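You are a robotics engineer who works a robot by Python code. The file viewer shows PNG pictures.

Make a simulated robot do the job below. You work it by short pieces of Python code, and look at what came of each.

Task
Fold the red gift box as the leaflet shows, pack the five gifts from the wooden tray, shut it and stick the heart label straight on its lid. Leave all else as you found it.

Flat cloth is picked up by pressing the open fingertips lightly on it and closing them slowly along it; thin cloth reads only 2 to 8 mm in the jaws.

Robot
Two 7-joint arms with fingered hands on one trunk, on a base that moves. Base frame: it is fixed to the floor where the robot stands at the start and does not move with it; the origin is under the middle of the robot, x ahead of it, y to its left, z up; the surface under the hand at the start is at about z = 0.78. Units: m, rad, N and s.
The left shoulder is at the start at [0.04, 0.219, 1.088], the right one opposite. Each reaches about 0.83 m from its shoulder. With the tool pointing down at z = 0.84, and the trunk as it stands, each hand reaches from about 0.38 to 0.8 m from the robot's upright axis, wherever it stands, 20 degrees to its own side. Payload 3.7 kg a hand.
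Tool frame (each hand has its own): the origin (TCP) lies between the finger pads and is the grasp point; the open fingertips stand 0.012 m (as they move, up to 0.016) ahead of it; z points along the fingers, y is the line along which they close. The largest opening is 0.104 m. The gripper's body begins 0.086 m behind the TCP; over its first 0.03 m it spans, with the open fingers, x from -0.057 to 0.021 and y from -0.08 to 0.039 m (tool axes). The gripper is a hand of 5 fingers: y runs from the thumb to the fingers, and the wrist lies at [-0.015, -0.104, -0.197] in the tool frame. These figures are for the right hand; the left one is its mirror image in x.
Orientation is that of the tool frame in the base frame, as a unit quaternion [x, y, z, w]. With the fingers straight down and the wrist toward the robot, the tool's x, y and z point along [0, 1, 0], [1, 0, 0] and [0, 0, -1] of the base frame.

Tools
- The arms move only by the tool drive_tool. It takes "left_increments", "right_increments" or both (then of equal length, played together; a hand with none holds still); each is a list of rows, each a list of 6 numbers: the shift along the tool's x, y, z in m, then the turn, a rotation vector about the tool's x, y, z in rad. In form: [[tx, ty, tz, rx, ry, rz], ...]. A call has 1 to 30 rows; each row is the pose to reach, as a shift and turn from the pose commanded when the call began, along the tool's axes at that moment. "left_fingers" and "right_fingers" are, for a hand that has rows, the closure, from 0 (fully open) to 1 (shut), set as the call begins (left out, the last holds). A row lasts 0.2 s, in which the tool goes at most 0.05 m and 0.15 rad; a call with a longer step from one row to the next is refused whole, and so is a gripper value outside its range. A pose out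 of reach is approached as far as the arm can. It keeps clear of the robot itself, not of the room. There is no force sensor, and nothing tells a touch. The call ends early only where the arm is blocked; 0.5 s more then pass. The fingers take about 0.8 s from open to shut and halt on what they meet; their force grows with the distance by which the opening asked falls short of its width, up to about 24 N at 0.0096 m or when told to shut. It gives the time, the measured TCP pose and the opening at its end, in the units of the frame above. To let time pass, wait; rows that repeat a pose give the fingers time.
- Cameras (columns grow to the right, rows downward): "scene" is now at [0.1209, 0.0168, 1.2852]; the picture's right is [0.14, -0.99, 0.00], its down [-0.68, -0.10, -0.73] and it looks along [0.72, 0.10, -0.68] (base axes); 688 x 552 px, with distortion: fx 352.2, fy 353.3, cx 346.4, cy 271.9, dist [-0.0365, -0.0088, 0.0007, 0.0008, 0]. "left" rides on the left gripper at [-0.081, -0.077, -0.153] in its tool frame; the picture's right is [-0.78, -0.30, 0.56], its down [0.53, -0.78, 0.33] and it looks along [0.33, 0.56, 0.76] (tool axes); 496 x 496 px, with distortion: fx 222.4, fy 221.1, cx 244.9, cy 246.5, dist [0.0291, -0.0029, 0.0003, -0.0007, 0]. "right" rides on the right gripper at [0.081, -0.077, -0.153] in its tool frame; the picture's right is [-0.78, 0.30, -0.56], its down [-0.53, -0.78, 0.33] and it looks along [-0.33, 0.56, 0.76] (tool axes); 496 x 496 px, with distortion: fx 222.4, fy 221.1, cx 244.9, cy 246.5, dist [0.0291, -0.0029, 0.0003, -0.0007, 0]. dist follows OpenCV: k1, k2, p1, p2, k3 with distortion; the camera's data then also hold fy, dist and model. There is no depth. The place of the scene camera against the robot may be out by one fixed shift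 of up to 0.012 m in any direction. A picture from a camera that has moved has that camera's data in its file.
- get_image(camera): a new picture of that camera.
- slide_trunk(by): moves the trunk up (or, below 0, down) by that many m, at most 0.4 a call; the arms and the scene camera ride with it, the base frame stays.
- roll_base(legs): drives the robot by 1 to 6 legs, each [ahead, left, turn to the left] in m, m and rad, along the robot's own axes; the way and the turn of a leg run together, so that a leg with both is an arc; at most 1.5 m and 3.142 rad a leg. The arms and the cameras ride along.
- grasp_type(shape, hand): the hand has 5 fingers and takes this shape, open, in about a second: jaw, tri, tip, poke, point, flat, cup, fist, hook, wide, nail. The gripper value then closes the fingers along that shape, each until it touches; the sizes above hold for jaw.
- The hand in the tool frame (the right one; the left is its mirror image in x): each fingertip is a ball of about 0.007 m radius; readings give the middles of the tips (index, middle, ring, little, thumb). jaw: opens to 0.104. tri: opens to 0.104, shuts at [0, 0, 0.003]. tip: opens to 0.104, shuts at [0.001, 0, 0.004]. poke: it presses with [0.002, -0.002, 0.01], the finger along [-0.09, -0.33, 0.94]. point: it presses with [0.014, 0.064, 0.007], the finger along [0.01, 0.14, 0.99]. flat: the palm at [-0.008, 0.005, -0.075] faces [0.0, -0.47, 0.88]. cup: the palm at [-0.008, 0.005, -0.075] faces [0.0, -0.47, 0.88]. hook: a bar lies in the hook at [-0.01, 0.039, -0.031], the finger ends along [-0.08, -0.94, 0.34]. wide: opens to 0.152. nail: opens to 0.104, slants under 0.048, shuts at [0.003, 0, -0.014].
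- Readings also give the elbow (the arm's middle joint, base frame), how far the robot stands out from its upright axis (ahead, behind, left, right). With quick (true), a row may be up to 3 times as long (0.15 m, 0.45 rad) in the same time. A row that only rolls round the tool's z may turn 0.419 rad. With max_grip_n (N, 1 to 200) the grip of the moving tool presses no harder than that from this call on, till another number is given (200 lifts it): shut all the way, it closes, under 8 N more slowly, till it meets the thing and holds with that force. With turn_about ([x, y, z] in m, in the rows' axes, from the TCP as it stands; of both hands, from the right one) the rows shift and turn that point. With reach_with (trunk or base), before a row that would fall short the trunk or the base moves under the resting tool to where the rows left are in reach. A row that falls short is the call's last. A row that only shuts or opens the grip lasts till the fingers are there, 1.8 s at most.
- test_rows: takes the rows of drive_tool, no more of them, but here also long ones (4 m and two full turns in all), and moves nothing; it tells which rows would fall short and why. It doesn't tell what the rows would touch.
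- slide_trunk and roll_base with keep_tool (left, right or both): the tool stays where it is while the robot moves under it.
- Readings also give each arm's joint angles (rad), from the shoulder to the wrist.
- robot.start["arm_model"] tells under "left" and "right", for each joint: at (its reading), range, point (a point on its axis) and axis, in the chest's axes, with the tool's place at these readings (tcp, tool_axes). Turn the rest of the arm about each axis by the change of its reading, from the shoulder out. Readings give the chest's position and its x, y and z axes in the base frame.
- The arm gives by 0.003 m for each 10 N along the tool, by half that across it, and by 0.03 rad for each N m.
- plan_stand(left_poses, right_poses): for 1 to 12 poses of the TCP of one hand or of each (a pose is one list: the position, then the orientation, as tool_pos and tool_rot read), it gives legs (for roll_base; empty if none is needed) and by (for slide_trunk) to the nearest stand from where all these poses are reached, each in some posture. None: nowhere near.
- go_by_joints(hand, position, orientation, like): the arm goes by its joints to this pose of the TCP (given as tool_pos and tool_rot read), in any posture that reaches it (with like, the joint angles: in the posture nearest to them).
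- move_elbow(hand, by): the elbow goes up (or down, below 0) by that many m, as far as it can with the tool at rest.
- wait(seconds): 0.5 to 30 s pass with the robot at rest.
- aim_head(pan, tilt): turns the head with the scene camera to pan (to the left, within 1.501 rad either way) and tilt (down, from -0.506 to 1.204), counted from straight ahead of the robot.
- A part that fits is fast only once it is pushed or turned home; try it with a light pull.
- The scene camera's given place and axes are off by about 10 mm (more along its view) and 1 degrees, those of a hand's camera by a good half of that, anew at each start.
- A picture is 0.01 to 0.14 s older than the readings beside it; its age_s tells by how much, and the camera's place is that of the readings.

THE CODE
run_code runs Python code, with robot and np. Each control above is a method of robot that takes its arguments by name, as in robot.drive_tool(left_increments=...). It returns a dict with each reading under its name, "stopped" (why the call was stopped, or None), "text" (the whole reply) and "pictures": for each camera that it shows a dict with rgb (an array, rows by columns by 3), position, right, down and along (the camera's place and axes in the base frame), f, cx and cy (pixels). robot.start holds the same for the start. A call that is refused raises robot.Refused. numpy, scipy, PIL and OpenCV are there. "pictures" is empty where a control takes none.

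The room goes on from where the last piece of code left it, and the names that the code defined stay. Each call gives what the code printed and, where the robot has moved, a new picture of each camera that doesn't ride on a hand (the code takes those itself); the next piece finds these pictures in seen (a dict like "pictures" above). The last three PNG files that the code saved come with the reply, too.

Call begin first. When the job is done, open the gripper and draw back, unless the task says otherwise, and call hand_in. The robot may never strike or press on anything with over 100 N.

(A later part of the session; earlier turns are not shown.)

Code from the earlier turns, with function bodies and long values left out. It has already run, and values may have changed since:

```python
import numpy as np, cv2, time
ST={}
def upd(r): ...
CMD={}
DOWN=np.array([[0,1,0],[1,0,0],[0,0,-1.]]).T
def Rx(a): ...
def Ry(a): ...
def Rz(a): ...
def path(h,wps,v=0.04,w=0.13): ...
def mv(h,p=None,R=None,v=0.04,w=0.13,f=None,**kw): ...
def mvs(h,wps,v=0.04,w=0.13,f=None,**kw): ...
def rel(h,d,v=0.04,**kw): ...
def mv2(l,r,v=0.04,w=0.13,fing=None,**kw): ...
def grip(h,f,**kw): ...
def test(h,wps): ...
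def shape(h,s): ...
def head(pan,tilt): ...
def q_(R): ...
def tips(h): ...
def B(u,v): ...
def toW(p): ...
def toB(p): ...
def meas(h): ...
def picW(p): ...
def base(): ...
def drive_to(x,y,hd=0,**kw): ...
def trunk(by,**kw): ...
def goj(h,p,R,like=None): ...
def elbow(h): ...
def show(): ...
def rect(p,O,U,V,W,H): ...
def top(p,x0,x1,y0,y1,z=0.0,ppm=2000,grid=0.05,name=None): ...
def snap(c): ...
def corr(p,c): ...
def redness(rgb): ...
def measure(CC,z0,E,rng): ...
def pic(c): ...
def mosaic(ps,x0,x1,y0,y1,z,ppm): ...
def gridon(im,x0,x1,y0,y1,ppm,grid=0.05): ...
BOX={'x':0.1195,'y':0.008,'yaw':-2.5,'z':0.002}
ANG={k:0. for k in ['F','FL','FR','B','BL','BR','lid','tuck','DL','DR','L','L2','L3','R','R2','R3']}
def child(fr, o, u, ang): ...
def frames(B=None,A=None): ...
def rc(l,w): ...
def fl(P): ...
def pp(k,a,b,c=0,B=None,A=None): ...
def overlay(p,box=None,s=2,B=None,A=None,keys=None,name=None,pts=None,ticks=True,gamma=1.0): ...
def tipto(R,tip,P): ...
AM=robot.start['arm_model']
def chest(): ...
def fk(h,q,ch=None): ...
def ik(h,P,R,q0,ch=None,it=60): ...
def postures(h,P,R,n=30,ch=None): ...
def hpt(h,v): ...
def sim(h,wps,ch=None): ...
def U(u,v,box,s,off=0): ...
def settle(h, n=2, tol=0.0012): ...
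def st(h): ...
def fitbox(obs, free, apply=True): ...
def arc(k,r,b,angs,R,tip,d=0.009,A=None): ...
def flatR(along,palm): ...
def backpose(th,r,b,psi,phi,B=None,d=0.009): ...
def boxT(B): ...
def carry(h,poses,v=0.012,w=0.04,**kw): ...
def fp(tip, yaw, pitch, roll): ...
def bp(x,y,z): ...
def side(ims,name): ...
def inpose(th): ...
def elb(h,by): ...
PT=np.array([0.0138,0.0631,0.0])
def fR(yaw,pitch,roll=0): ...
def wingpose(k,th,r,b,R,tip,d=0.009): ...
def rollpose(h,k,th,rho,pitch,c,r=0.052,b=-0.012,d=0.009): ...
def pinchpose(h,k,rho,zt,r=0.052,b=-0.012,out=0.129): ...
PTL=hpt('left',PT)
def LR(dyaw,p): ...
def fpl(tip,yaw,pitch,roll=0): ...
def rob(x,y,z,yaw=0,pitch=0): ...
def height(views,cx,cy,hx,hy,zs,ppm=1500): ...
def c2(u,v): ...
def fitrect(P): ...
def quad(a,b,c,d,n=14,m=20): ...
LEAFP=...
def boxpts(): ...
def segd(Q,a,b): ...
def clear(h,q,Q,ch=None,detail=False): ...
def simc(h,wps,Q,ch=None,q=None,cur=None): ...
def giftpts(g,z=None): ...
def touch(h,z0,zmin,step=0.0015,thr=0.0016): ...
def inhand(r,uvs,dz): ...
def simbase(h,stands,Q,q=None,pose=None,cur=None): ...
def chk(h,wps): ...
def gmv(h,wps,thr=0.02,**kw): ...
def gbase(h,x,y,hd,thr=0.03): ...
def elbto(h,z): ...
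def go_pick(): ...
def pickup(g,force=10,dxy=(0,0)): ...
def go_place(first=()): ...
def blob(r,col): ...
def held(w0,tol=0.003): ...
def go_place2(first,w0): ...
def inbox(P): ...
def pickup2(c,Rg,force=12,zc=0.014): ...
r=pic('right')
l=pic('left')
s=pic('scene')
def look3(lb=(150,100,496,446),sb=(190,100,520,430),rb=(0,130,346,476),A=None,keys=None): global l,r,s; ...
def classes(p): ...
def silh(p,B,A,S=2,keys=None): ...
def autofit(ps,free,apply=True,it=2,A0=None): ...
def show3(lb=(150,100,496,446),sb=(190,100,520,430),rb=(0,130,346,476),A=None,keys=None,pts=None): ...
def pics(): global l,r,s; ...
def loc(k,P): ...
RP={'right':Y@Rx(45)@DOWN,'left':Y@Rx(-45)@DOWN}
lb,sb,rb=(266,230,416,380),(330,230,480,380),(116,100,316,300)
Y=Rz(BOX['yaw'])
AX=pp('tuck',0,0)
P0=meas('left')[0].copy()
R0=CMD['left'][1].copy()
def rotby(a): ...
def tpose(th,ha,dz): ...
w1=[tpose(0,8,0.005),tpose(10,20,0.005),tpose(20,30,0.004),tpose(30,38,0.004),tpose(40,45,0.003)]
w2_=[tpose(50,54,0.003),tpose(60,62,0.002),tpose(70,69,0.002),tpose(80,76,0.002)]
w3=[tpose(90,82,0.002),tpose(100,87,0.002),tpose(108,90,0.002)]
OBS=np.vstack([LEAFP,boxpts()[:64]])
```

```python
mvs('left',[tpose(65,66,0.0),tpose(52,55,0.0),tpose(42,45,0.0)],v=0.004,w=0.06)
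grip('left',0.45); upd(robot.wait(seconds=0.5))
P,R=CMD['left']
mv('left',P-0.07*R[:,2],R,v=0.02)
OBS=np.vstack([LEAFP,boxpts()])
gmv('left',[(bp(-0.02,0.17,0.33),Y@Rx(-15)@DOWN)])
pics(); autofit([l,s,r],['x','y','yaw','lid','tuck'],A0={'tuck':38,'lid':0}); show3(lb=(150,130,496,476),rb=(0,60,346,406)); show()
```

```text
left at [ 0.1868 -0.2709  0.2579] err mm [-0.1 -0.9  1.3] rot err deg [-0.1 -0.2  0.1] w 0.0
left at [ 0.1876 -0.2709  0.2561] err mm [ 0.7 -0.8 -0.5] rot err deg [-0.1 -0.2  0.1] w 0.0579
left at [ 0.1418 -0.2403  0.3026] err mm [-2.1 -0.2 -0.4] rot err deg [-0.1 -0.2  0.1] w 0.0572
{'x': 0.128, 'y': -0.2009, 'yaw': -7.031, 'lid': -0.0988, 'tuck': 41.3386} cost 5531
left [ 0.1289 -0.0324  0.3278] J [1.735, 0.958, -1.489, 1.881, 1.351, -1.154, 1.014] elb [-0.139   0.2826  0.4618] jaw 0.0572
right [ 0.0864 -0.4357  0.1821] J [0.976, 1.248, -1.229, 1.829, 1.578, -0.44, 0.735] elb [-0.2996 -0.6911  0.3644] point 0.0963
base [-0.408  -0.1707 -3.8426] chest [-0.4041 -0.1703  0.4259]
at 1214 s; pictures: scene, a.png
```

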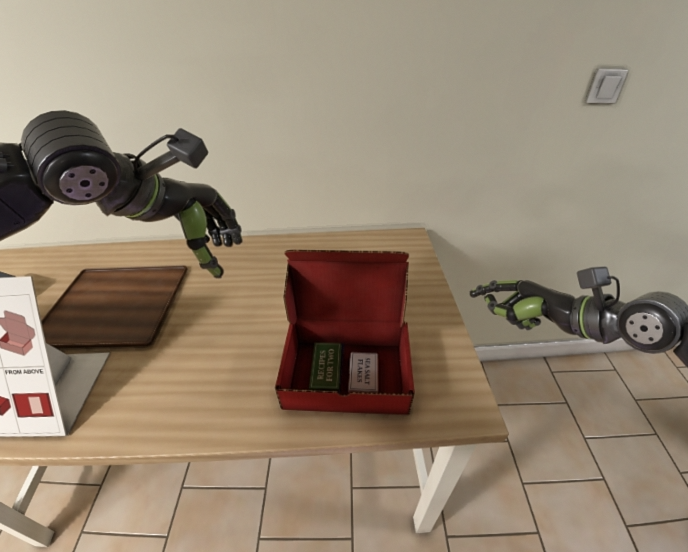

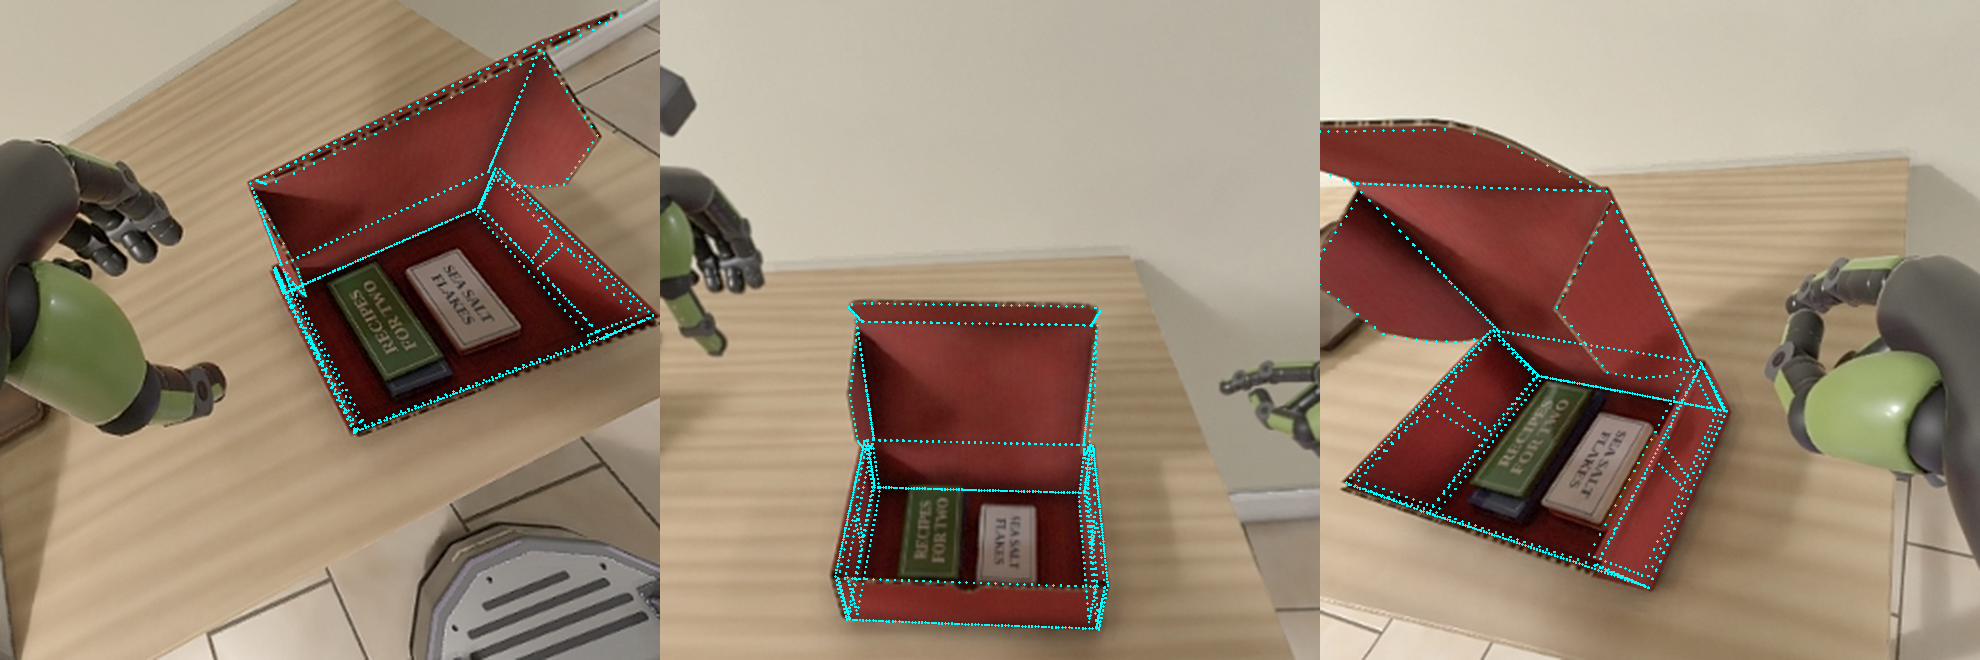

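```python
ANG['tuck']=40; Y=Rz(BOX['yaw']); OBS=np.vstack([LEAFP,boxpts()])
gmv('left',[(bp(0.01,0.23,0.2),Y@Rx(-35)@DOWN),(bp(0.02,0.22,0.15),Y@Rx(-50)@DOWN)])
RT_=Y@Rx(25)@DOWN
def tk(th,a,b=0.0,d=0.008,R=None,A=None,tip=None):
    R=RT_ if R is None else R
    return (tipto(R,PT if tip is None else tip,pp('tuck',a,b,-d,A={**(A or {}),'tuck':th})),R)
P1=tk(25,0.06)[0]
gmv('right',[([0.10,-0.42,0.33],RT_),(P1+[0,0,0.035],RT_)]); settle('right')
mvs('right',[tk(28,0.06)],v=0.01); print(loc('tuck',tips('right')[0]))
mvs('right',[tk(th,np.interp(th,[40,105],[0.06,0.049])) for th in (40,50,60,70,78,85)],v=0.005)
pics(); autofit([l,s,r],['x','y','yaw','lid','tuck'],A0={'tuck':78}); show3(lb=(180,60,496,376),rb=(0,130,346,476)); print(loc('tuck',tips('right')[0]))
```

```text
right at [ 0.132  -0.2137  0.2823] err mm [0.6 0.2 0.8] rot err deg [-0.2 -0.  -0. ] w 0.0963
[ 0.0577  0.0007 -0.0213]
right at [ 0.0999 -0.21    0.2434] err mm [ 0.3 -0.   4.9] rot err deg [-0.1 -0.9  0.1] w 0.0963
{'x': 0.1259, 'y': -0.2004, 'yaw': -7.1018, 'lid': 7.2543, 'tuck': 96.5419} cost 4735
[ 0.0247  0.0016 -0.027 ]
at 1225 s; pictures: scene, a.png
```

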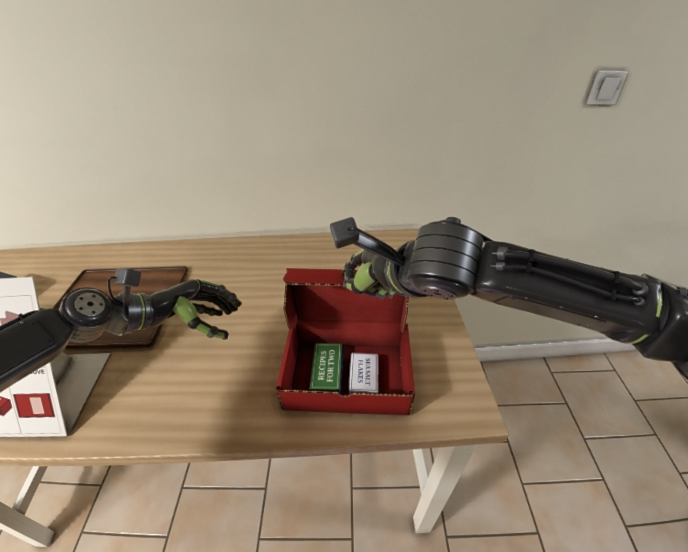

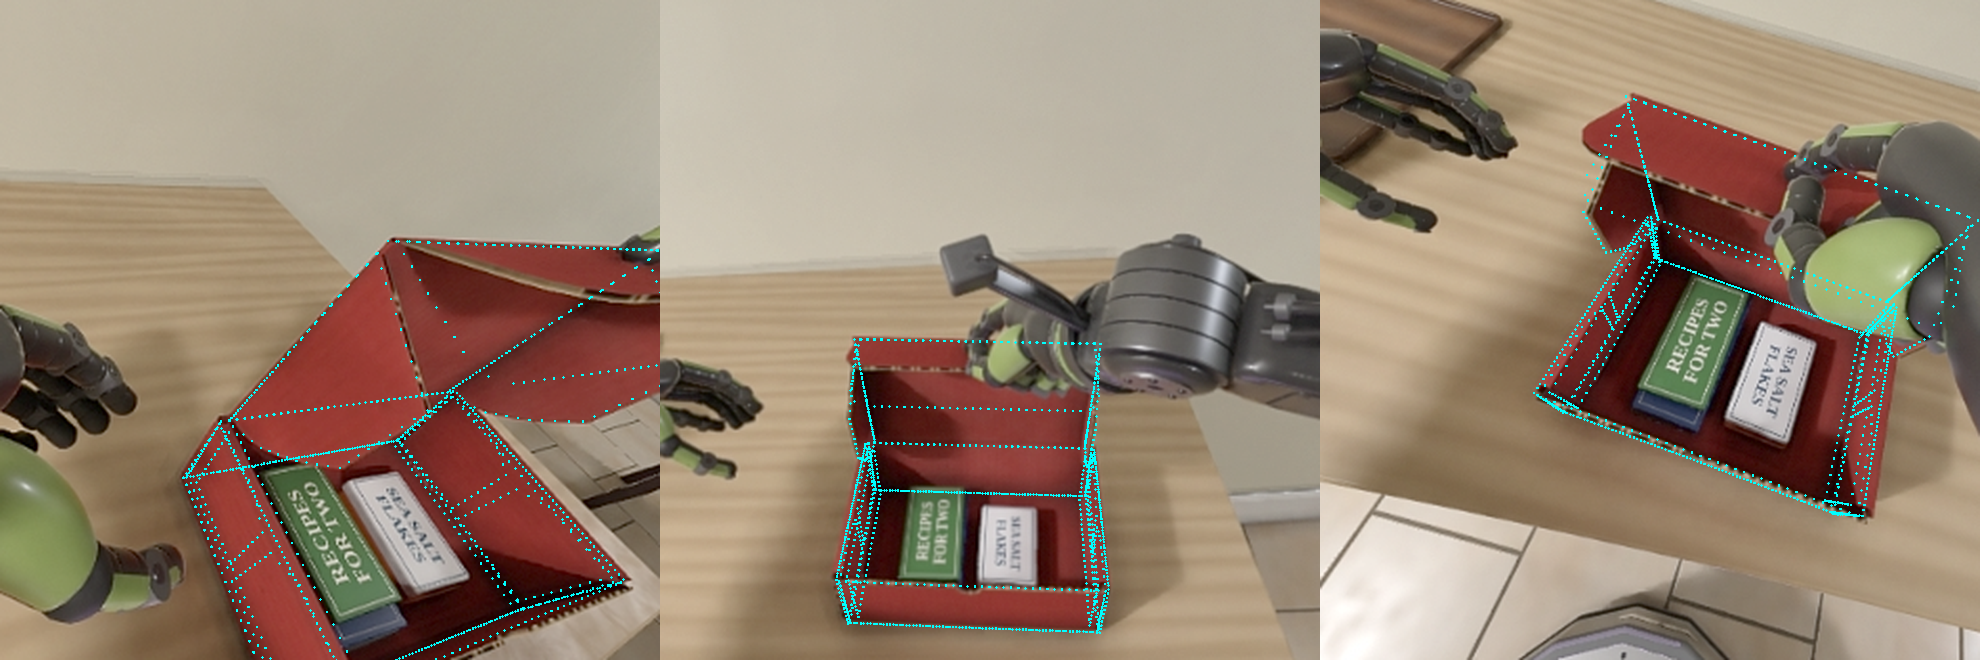

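```python
lb,sb,rb=(180,60,496,376),(190,100,520,430),(0,130,346,476)
E=((0.07,-0.08),(0.07,0.08))
obs=[(s,'tuck',*E,U(910,369,sb,2,660)),(r,'tuck',*E,U(1650,178,rb,660/346,1320)),(r,'tuck',*E,U(1760,210,rb,660/346,1320)),(l,'tuck',*E,U(640,299,lb,660/316))]
ANG['tuck']=65; fitbox(obs,['tuck']); print(loc('tuck',tips('right')[0]),ST['right_fingertips'][0]); show3(lb=lb,rb=rb)
```

```text
{'tuck': 63.5072} res px [-0.1 -1.3  2.2 -1. ]
[ 0.0354  0.0016 -0.0092] [0.0155, 0.0625, 0.0002]
at 1225 s; pictures: a.png
```

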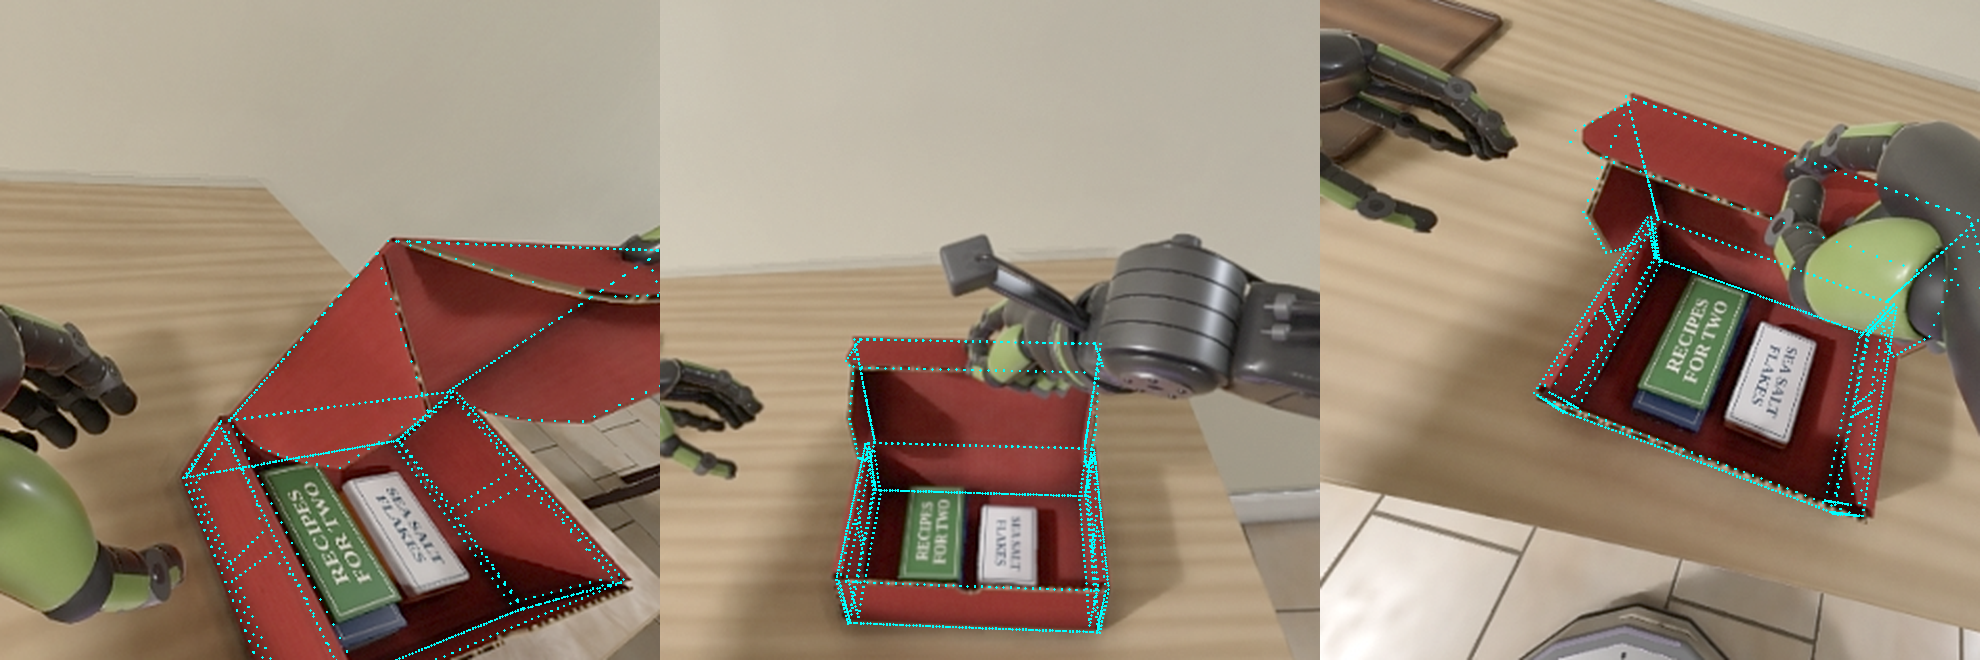

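```python
ws=[]
for th in (70,78,86,94):
    P,R=tk(th,np.interp(th,[64,105],[0.0354,0.031]),0.0016,d=0.0092,A={'lid':6}); ws.append((P-[0,0,0.0055],R))
mvs('right',ws,v=0.003)
pics(); autofit([l,s,r],['x','y','yaw','lid'],A0={'tuck':90})
def solve_tuck(P,d=0.0092):
    ths=np.arange(30,125,0.5); v=[abs((np.array(P)-frames(None,{'tuck':t})['tuck'][0])@frames(None,{'tuck':t})['tuck'][3]+d) for t in ths]; return ths[np.argmin(v)]
ANG['tuck']=float(solve_tuck(tips('right')[0])); print(ANG['tuck'],loc('tuck',tips('right')[0])); show3(lb=lb,rb=rb)
```

```text
right at [ 0.1004 -0.209   0.229 ] err mm [ 1.2 -0.9  6.1] rot err deg [ 0.  -1.2 -0. ] w 0.0001
{'x': 0.1272, 'y': -0.201, 'yaw': -7.494, 'lid': 6.381} cost 4946
88.0 [ 0.0314  0.0014 -0.0091]
at 1227 s; pictures: scene, a.png
```

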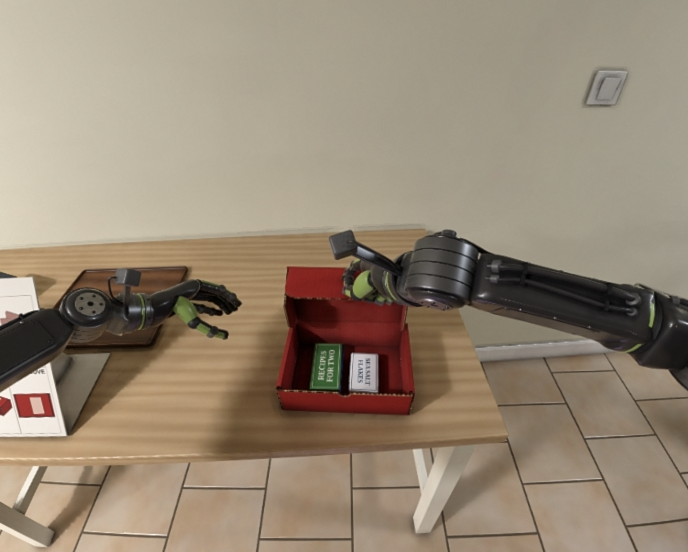

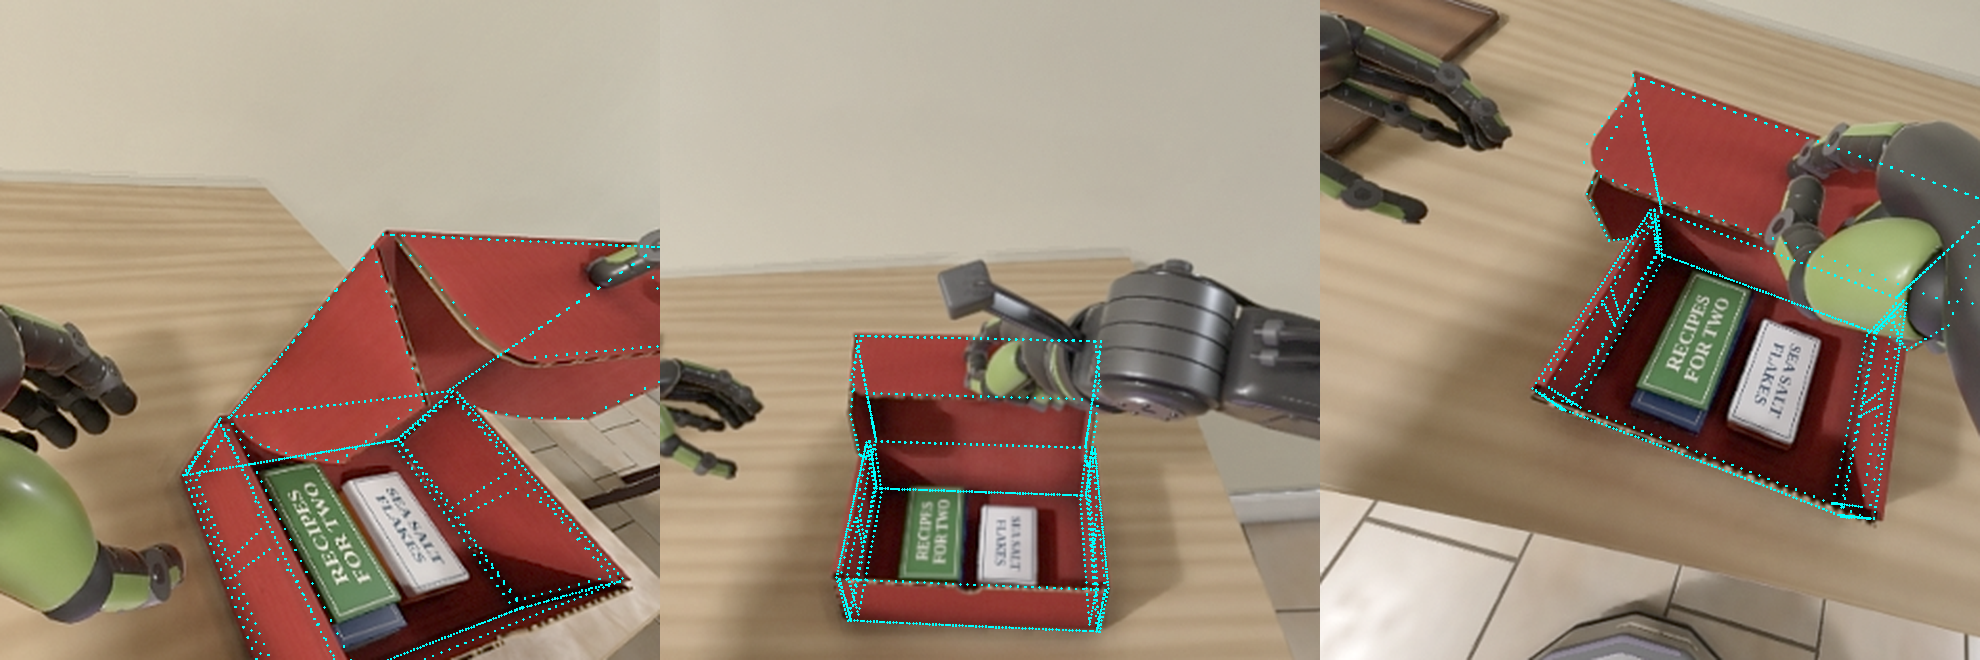

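```python
ws=[]
for th in (100,106,112):
    P,R=tk(th,np.interp(th,[90,112],[0.0314,0.029]),0.0016,d=0.0092,A={'lid':6}); ws.append((P-[0,0,0.0065],R))
mvs('right',ws,v=0.003)
pics(); autofit([l,s,r],['x','y','yaw','lid'],A0={'tuck':105})
ANG['tuck']=float(solve_tuck(tips('right')[0])); print(ANG['tuck'],loc('tuck',tips('right')[0])); show3(lb=lb,rb=rb)
```

```text
right at [ 0.1043 -0.2094  0.2201] err mm [0.7 0.  7.2] rot err deg [ 0.2 -1.5  0. ] w 0.0001
{'x': 0.127, 'y': -0.2008, 'yaw': -7.4744, 'lid': 6.0571} cost 5521
108.5 [ 0.0279  0.0015 -0.0092]
at 1229 s; pictures: scene, a.png
```

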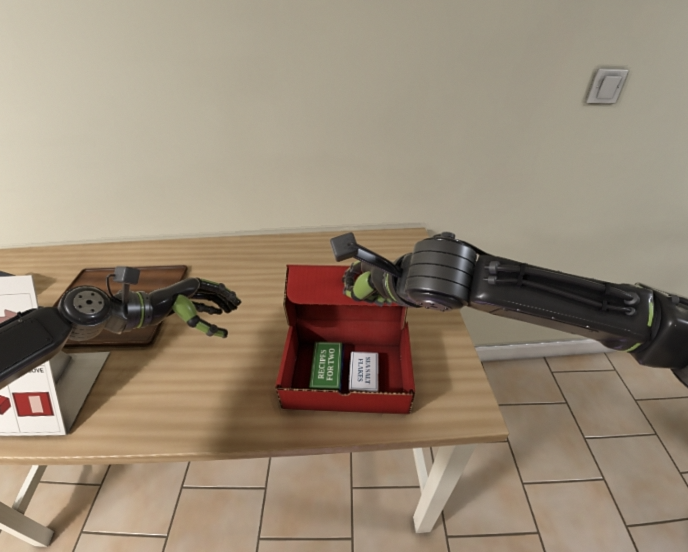

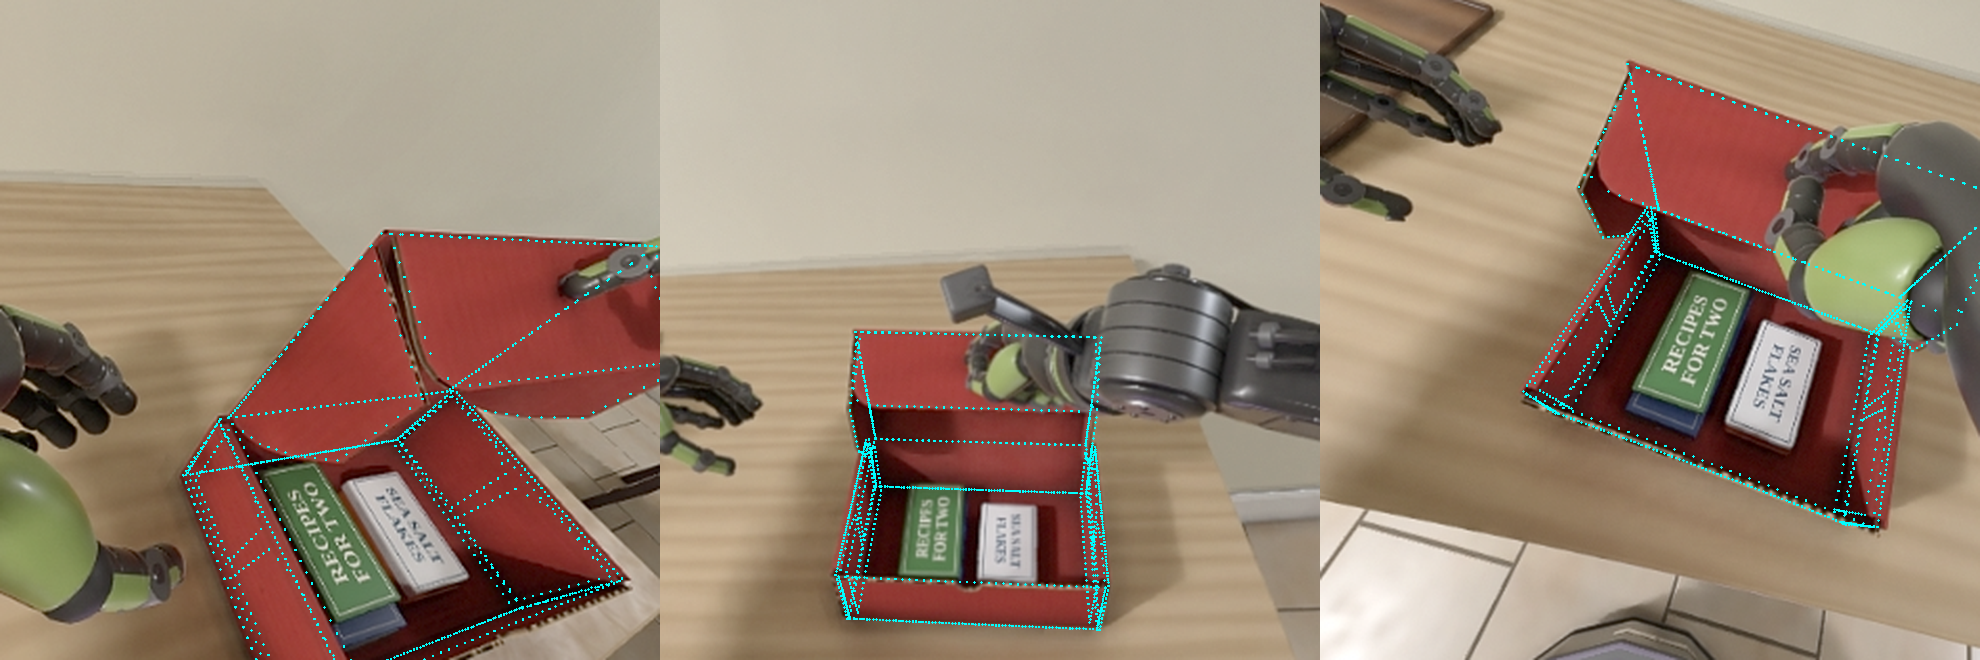

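```python
ws=[tk(th,np.interp(th,[60,108],[0.034,0.028]),0.0016,d=0.0092,A={'lid':np.interp(th,[60,108],[2,6])}) for th in (105,90,75,60)]
mvs('right',ws,v=0.005); rel('right',[0,0,0.02],v=0.01)
pics(); autofit([l,s,r],['x','y','yaw','lid'],A0={'tuck':72,'lid':1}); show3(lb=lb,rb=rb)
Y=Rz(BOX['yaw'])
RA=Y@Ry(20)@Rz(-85)@DOWN
PA=tipto(RA,PTL,bp(0.091,0.005,0.06))
def RBk(pitch,roll=20,yaw=0): return Y@Rz(yaw)@Ry(-pitch)@Rx(roll)@DOWN
Bs=[tk(72,0.055,R=RBk(5),A={'lid':2}),tk(105,0.052,R=RBk(20),A={'lid':30}),tk(105,0.048,R=RBk(40),A={'lid':70})]
lo,hi=np.array(AM['left']['range']).T
for bb in [(-0.30,-0.17,-4),(-0.33,-0.12,-20),(-0.33,-0.07,-30),(-0.36,-0.07,-35),(-0.30,-0.07,-25)]:
    ch=(np.array([bb[0],bb[1],0.43]),Rz(bb[2])); print(bb)
    q,e=ik('left',PA,RA,[1.5,0.6,-1.6,1.0,1.8,-0.6,-0.6],ch,200); pts=fk('left',q,ch)[2]; print('  A',round(e,4),np.round(q,2),'elb',pts[3].round(2),'wr',pts[5].round(2),clear('left',q,LEAFP,ch,True))
    q=np.array(ST['right_joint angles'])
    for P,R in Bs:
        q,e=ik('right',P,R,q,ch,200); pts=fk('right',q,ch)[2]; print('  B',round(e,4),np.round(q,2),'elb',pts[3].round(2),'wr',pts[5].round(2),'rob',((pts[5]-ch[0])@ch[1]).round(2))
```

```text
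right at [ 0.1209 -0.2101  0.2496] err mm [1.8 1.2 0.5] rot err deg [-0.1  0.   0.2] w 0.0959
right at [ 0.1186 -0.2098  0.2695] err mm [-0.5  1.5  0.4] rot err deg [-0.1  0.   0.1] w 0.0959
{'x': 0.1265, 'y': -0.2005, 'yaw': -7.3421, 'lid': 0.0466} cost 3581
(-0.3, -0.17, -4)
  A 0.0002 [ 1.25  0.14 -1.56  0.48  2.16 -1.38 -1.25] elb [0.06 0.05 0.33] wr [ 0.32 -0.05  0.24] (np.float64(0.09894248605535672), 'hand')
  B 0.0003 [ 1.36  0.56 -1.43  2.37  0.67 -1.59  1.88] elb [-0.01 -0.56  0.37] wr [-0.04 -0.28  0.41] rob [ 0.27 -0.09 -0.02]
  B 0.0041 [ 1.3   0.38 -2.05  2.46 -0.03 -1.81  2.26] elb [ 0.01 -0.51  0.34] wr [-0.13 -0.26  0.29] rob [ 0.17 -0.08 -0.14]
  B 0.0001 [ 0.91  0.26 -2.37  2.04 -0.73 -1.95  2.29] elb [-0.04 -0.48  0.23] wr [-0.2  -0.25  0.11] rob [ 0.11 -0.08 -0.32]
(-0.33, -0.12, -20)
  A 0.0001 [ 1.22  0.48 -1.54  0.76  2.19 -1.24 -1.1 ] elb [0.08 0.1  0.33] wr [ 0.32 -0.05  0.24] (np.float64(0.09892338509062212), 'hand')
  B 0.0 [ 1.37  0.43 -1.42  2.1   0.75 -1.31  1.57] elb [-0.13 -0.55  0.37] wr [-0.03 -0.28  0.41] rob [ 0.33 -0.04 -0.02]
  B 0.0 [ 1.08  0.49 -1.7   2.31 -0.02 -1.35  1.78] elb [-0.18 -0.55  0.29] wr [-0.14 -0.26  0.29] rob [ 0.23 -0.07 -0.14]
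  B 0.0 [ 0.72  0.49 -1.96  1.98 -0.93 -1.27  2.06] elb [-0.24 -0.53  0.21] wr [-0.2  -0.25  0.11] rob [ 0.17 -0.08 -0.32]
(-0.33, -0.07, -30)
  A 0.0 [ 1.2   0.68 -1.54  0.96  2.2  -1.11 -0.98] elb [0.12 0.14 0.34] wr [ 0.32 -0.05  0.24] (np.float64(0.09889535043631639), 'hand')
  B 0.0 [ 1.37  0.38 -1.41  1.97  0.85 -1.16  1.36] elb [-0.2  -0.52  0.37] wr [-0.03 -0.28  0.41] rob [ 0.36 -0.03 -0.02]
  B 0.0 [ 1.04  0.52 -1.6   2.23  0.09 -1.1   1.58] elb [-0.26 -0.53  0.29] wr [-0.13 -0.26  0.29] rob [ 0.26 -0.07 -0.14]
  B 0.0 [ 0.56  0.57 -1.67  1.94 -0.99 -0.84  1.96] elb [-0.36 -0.49  0.19] wr [-0.2  -0.25  0.11] rob [ 0.21 -0.09 -0.32]
(-0.36, -0.07, -35)
  A 0.0 [ 1.19  0.75 -1.52  0.86  2.24 -1.16 -1.05] elb [0.1  0.12 0.34] wr [ 0.32 -0.05  0.24] (np.float64(0.09889934850357937), 'hand')
  B 0.0 [ 1.39  0.22 -1.43  1.76  0.9  -1.08  1.24] elb [-0.23 -0.49  0.38] wr [-0.03 -0.28  0.41] rob [ 0.38  0.02 -0.02]
  B 0.0 [ 1.08  0.39 -1.58  2.06  0.17 -1.    1.51] elb [-0.29 -0.51  0.29] wr [-0.13 -0.26  0.29] rob [ 0.29 -0.03 -0.14]
  B 0.0 [ 0.55  0.45 -1.56  1.82 -0.91 -0.68  1.87] elb [-0.4  -0.46  0.18] wr [-0.2  -0.25  0.11] rob [ 0.24 -0.06 -0.32]
(-0.3, -0.07, -25)
  A 0.0 [ 1.22  0.61 -1.57  1.04  2.16 -1.07 -0.92] elb [0.13 0.15 0.34] wr [ 0.32 -0.05  0.24] (np.float64(0.09889432036225279), 'hand')
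  B 0.0 [ 1.36  0.53 -1.4   2.16  0.8  -1.24  1.47] elb [-0.17 -0.53  0.37] wr [-0.03 -0.28  0.41] rob [ 0.33 -0.07 -0.02]
  B 0.0 [ 1.    0.65 -1.63  2.39 -0.02 -1.2   1.66] elb [-0.23 -0.54  0.29] wr [-0.14 -0.26  0.29] rob [ 0.23 -0.1  -0.14]
  B 0.0 [ 0.56  0.67 -1.77  2.04 -1.06 -1.01  2.03] elb [-0.31 -0.51  0.21] wr [-0.2  -0.25  0.11] rob [ 0.17 -0.12 -0.32]
at 1232 s; pictures: scene, a.png
```

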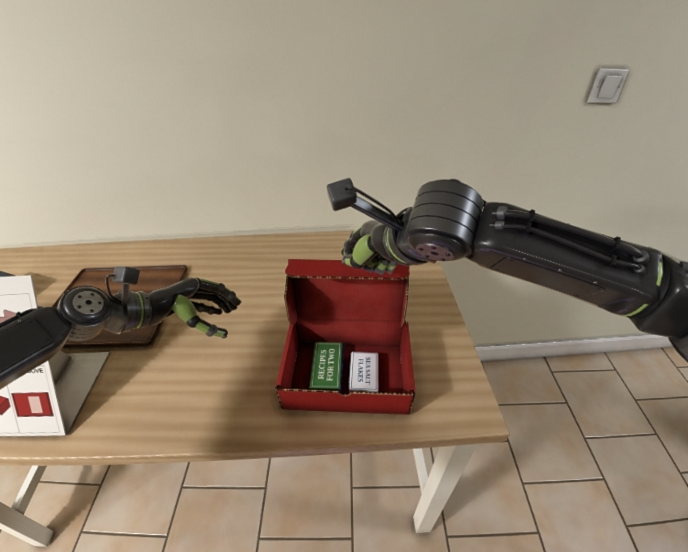

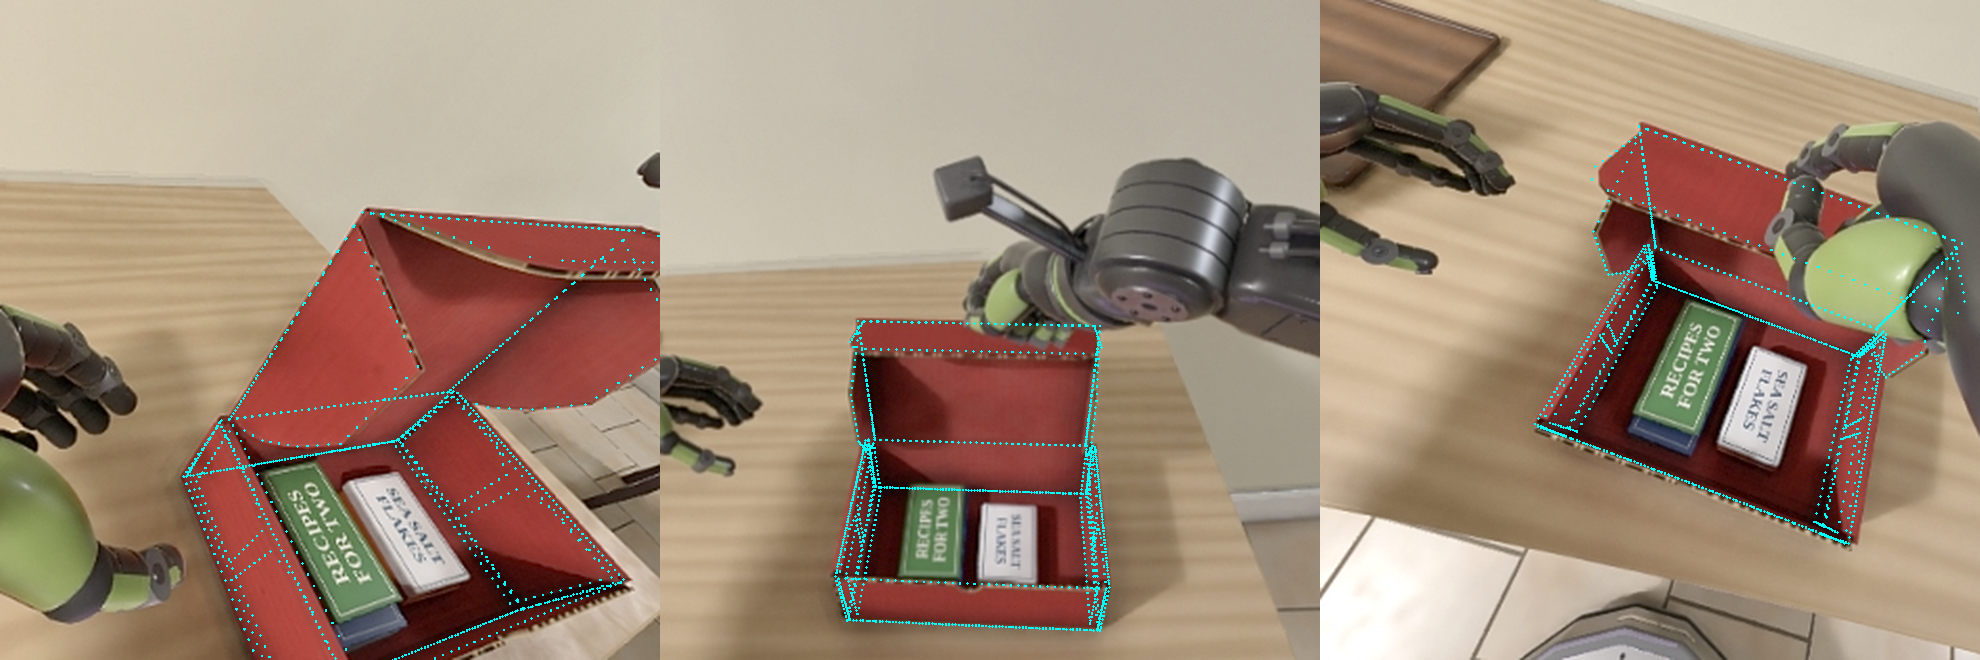

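```python
ANG['tuck']=74; OBS=np.vstack([LEAFP,boxpts()])
def RBk(pitch,roll=10,yaw=30): return Y@Rz(yaw)@Ry(-pitch)@Rx(roll)@DOWN
gmv('right',[(CMD['right'][0]+[0,-0.02,0.035],RBk(5))])
gmv('left',[(bp(0.04,0.25,0.2),Y@Rz(-35)@Rx(-25)@DOWN)]); shape('left','point')
def gbase2(x,y,hd,thr=0.03,go=True):
    ok=True
    for h in ('left','right'):
        q=np.array(ST[h+'_joint angles']); cur=base(); cz=chest()[0][2]; em=0; cm=(9,'')
        for s_ in [(x,y,cur[2]),(x,y,hd)]:
            s_=np.array(s_,float)
            for a in np.linspace(0,1,12)[1:]:
                c=cur+(s_-cur)*a; ch=(np.array([c[0],c[1],cz]),Rz(c[2])); q,e=ik(h,*CMD[h],q,ch); em=max(em,e); cm=min(cm,clear(h,q,OBS,ch,True))
            cur=s_
        print(h,round(em,4),cm,np.round(q,2),fk(h,q,ch)[2][3].round(2)); ok&=(em<0.005 and cm[0]>thr)
    if ok and go: drive_to(x,y,hd,keep_tool='both')
    return ok
show(); gbase2(-0.41,-0.10,-18,go=False); gbase2(-0.34,-0.08,-30,go=False)
```

```text
left [0.1972 0.0435 0.1981] J [1.316, 0.785, -1.257, 1.011, 2.016, -1.187, -0.454] elb [-0.1093  0.2427  0.3701] point 0.0
right [ 0.1199 -0.2305  0.3042] J [1.529, 0.593, -1.316, 1.778, 1.21, -1.148, 0.806] elb [-0.1208 -0.5688  0.421 ] point 0.0959
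base [-0.408  -0.1707 -3.8426] chest [-0.4034 -0.1689  0.4262]
left 0.0002 (np.float64(0.12021917302433775), 'fore') [ 1.24  1.12 -1.26  1.35  2.   -1.01 -0.25] [-0.08  0.31  0.38]
right 0.0002 (np.float64(0.10271506171694805), 'hand') [ 1.53  0.39 -1.31  1.52  1.36 -1.08  0.48] [-0.19 -0.51  0.42]
left 0.0003 (np.float64(0.1096530540546848), 'fore') [ 1.13  1.64 -1.33  1.86  2.06 -0.74 -0.12] [-0.04  0.36  0.43]
right 0.0002 (np.float64(0.10271189347798476), 'hand') [ 1.53  0.31 -1.32  1.63  1.39 -1.07  0.47] [-0.19 -0.51  0.42]
at 1237 s; pictures: scene
```

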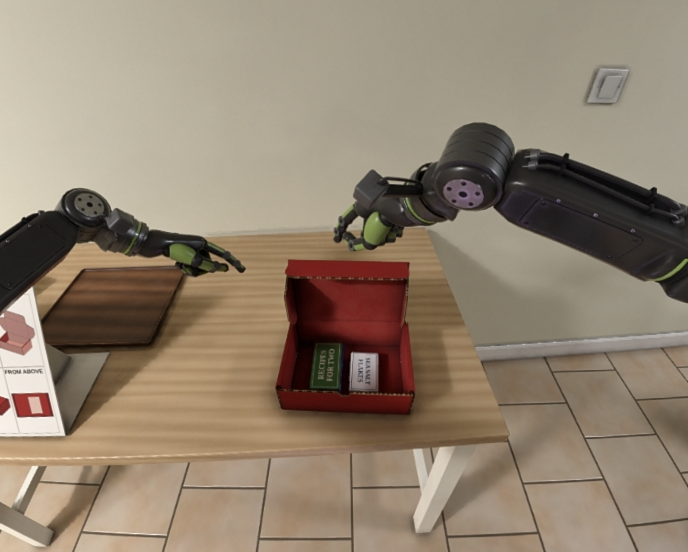

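```python
gbase2(-0.41,-0.10,-18); gbase2(-0.34,-0.08,-30); head(0.25,0.75); show()
wl=[(PA+[0.05,0.12,0.10],Y@Ry(10)@Rz(-70)@DOWN),(PA+[0.03,0.03,0.04],RA),(PA+[0.015,0,0.0],RA)]
simc('left',wl,OBS); print(test('left',wl)[:100])
gmv('left',wl[:2],thr=0.0); settle('left')
pics(); show3(lb=(150,100,496,446),sb=(170,110,540,480),rb=(0,130,346,476),pts=tips('left')[[0,4]])
```

```text
left 0.0002 (np.float64(0.12021917302433775), 'fore') [ 1.24  1.12 -1.26  1.35  2.   -1.01 -0.25] [-0.08  0.31  0.38]
right 0.0002 (np.float64(0.10271506171694805), 'hand') [ 1.53  0.39 -1.31  1.52  1.36 -1.08  0.48] [-0.19 -0.51  0.42]
base [ -0.4129  -0.0963 -18.1092] None
left 0.0001 (np.float64(0.10957450469604728), 'fore') [ 1.13  1.65 -1.35  1.86  2.07 -0.72 -0.14] [-0.04  0.36  0.44]
right 0.0001 (np.float64(0.10285994886418967), 'hand') [ 1.54  0.29 -1.34  1.62  1.4  -1.07  0.47] [-0.18 -0.51  0.42]
base [ -0.3321  -0.0817 -29.8549] None
left [0.1972 0.044  0.1986] J [1.119, 1.656, -1.34, 1.885, 2.061, -0.714, -0.124] elb [-0.039   0.3692  0.4388] point 0.0
right [ 0.1217 -0.2297  0.3042] J [1.541, 0.323, -1.344, 1.656, 1.398, -1.063, 0.496] elb [-0.1845 -0.5122  0.4274] point 0.0959
base [ -0.3322  -0.0817 -29.8549] chest [-0.3338 -0.0802  0.4286]
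err 0.000 clr 0.071 hand q [ 1.23  1.11 -1.3   1.33  1.93 -1.13 -0.71] elb [0.08 0.25 0.38]
err 0.000 clr 0.041 cam q [ 1.19  0.72 -1.31  0.87  2.06 -1.32 -1.  ] elb [0.11 0.14 0.34]
err 0.000 clr -0.003 cam q [ 1.13  0.64 -1.32  0.83  2.04 -1.24 -1.01] elb [0.11 0.12 0.32]
every row is in reach
left fingertips at the last pose, as now bent (base frame): [[0.781, -0.364, 0
at 1251 s; pictures: scene, a.png
```

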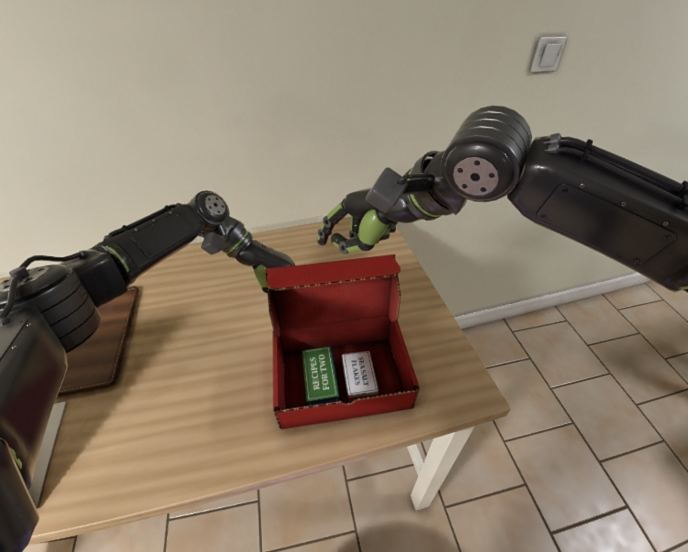

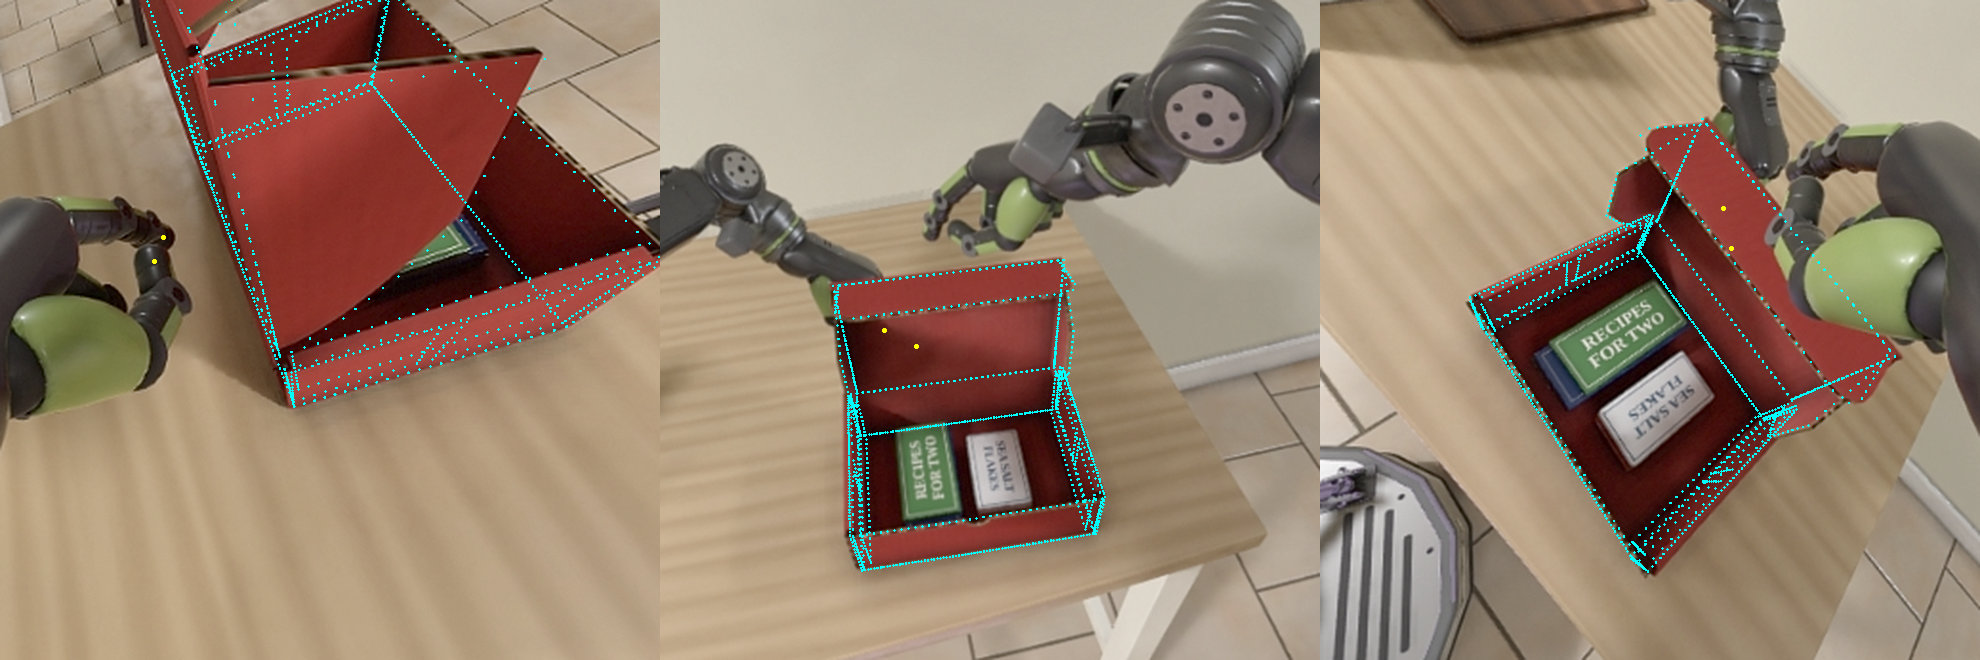

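```python
RA=Y@Ry(22)@Rz(-88)@Ry(-15)@DOWN
PA=tipto(RA,PTL,bp(0.0905,0.005,0.058))
wl=[(PA+[0.03,0.02,0.03],RA),(PA+[0.012,0,0.0],RA)]
simc('left',wl+[(PA,RA)],OBS)
gmv('left',wl,thr=0.0,v=0.02,w=0.08); settle('left')
mv('left',PA,RA,v=0.004); print(inbox(tips('left')[[0,4]]))
RB_=RBk(5)
mvs('right',[tk(55,0.056,R=RB_,A={'lid':0})],v=0.02); settle('right')
pics(); autofit([s,r],['x','y','yaw','lid']); show3(lb=(150,100,496,446),sb=(170,110,540,480),rb=(0,130,346,476),pts=tips('left')[[0,4]]); print(loc('tuck',tips('right')[0]))
```

```text
err 0.000 clr 0.043 cam q [ 1.03  0.7  -1.16  0.76  2.25 -1.29 -1.23] elb [0.1  0.14 0.3 ]
err 0.000 clr 0.034 hand q [ 0.97  0.66 -1.17  0.78  2.25 -1.21 -1.24] elb [0.09 0.14 0.29]
err 0.000 clr 0.023 hand q [ 0.95  0.71 -1.17  0.89  2.24 -1.17 -1.21] elb [0.09 0.15 0.28]
left at [ 0.2281 -0.1474  0.0378] err mm [-1.2 -0.6 -0.7] rot err deg [0.2 0.3 0.1] w 0.0
[[0.089  0.0045 0.0553]
 [0.0911 0.0426 0.074 ]]
right at [ 0.1201 -0.2424  0.2627] err mm [-0.3  0.8  0.6] rot err deg [ 0.2  0.1 -0.1] w 0.0959
{'x': 0.1268, 'y': -0.2003, 'yaw': -6.6491, 'lid': 0.0215} cost 2912
[ 0.0511 -0.0003 -0.026 ]
at 1256 s; pictures: scene, a.png
```

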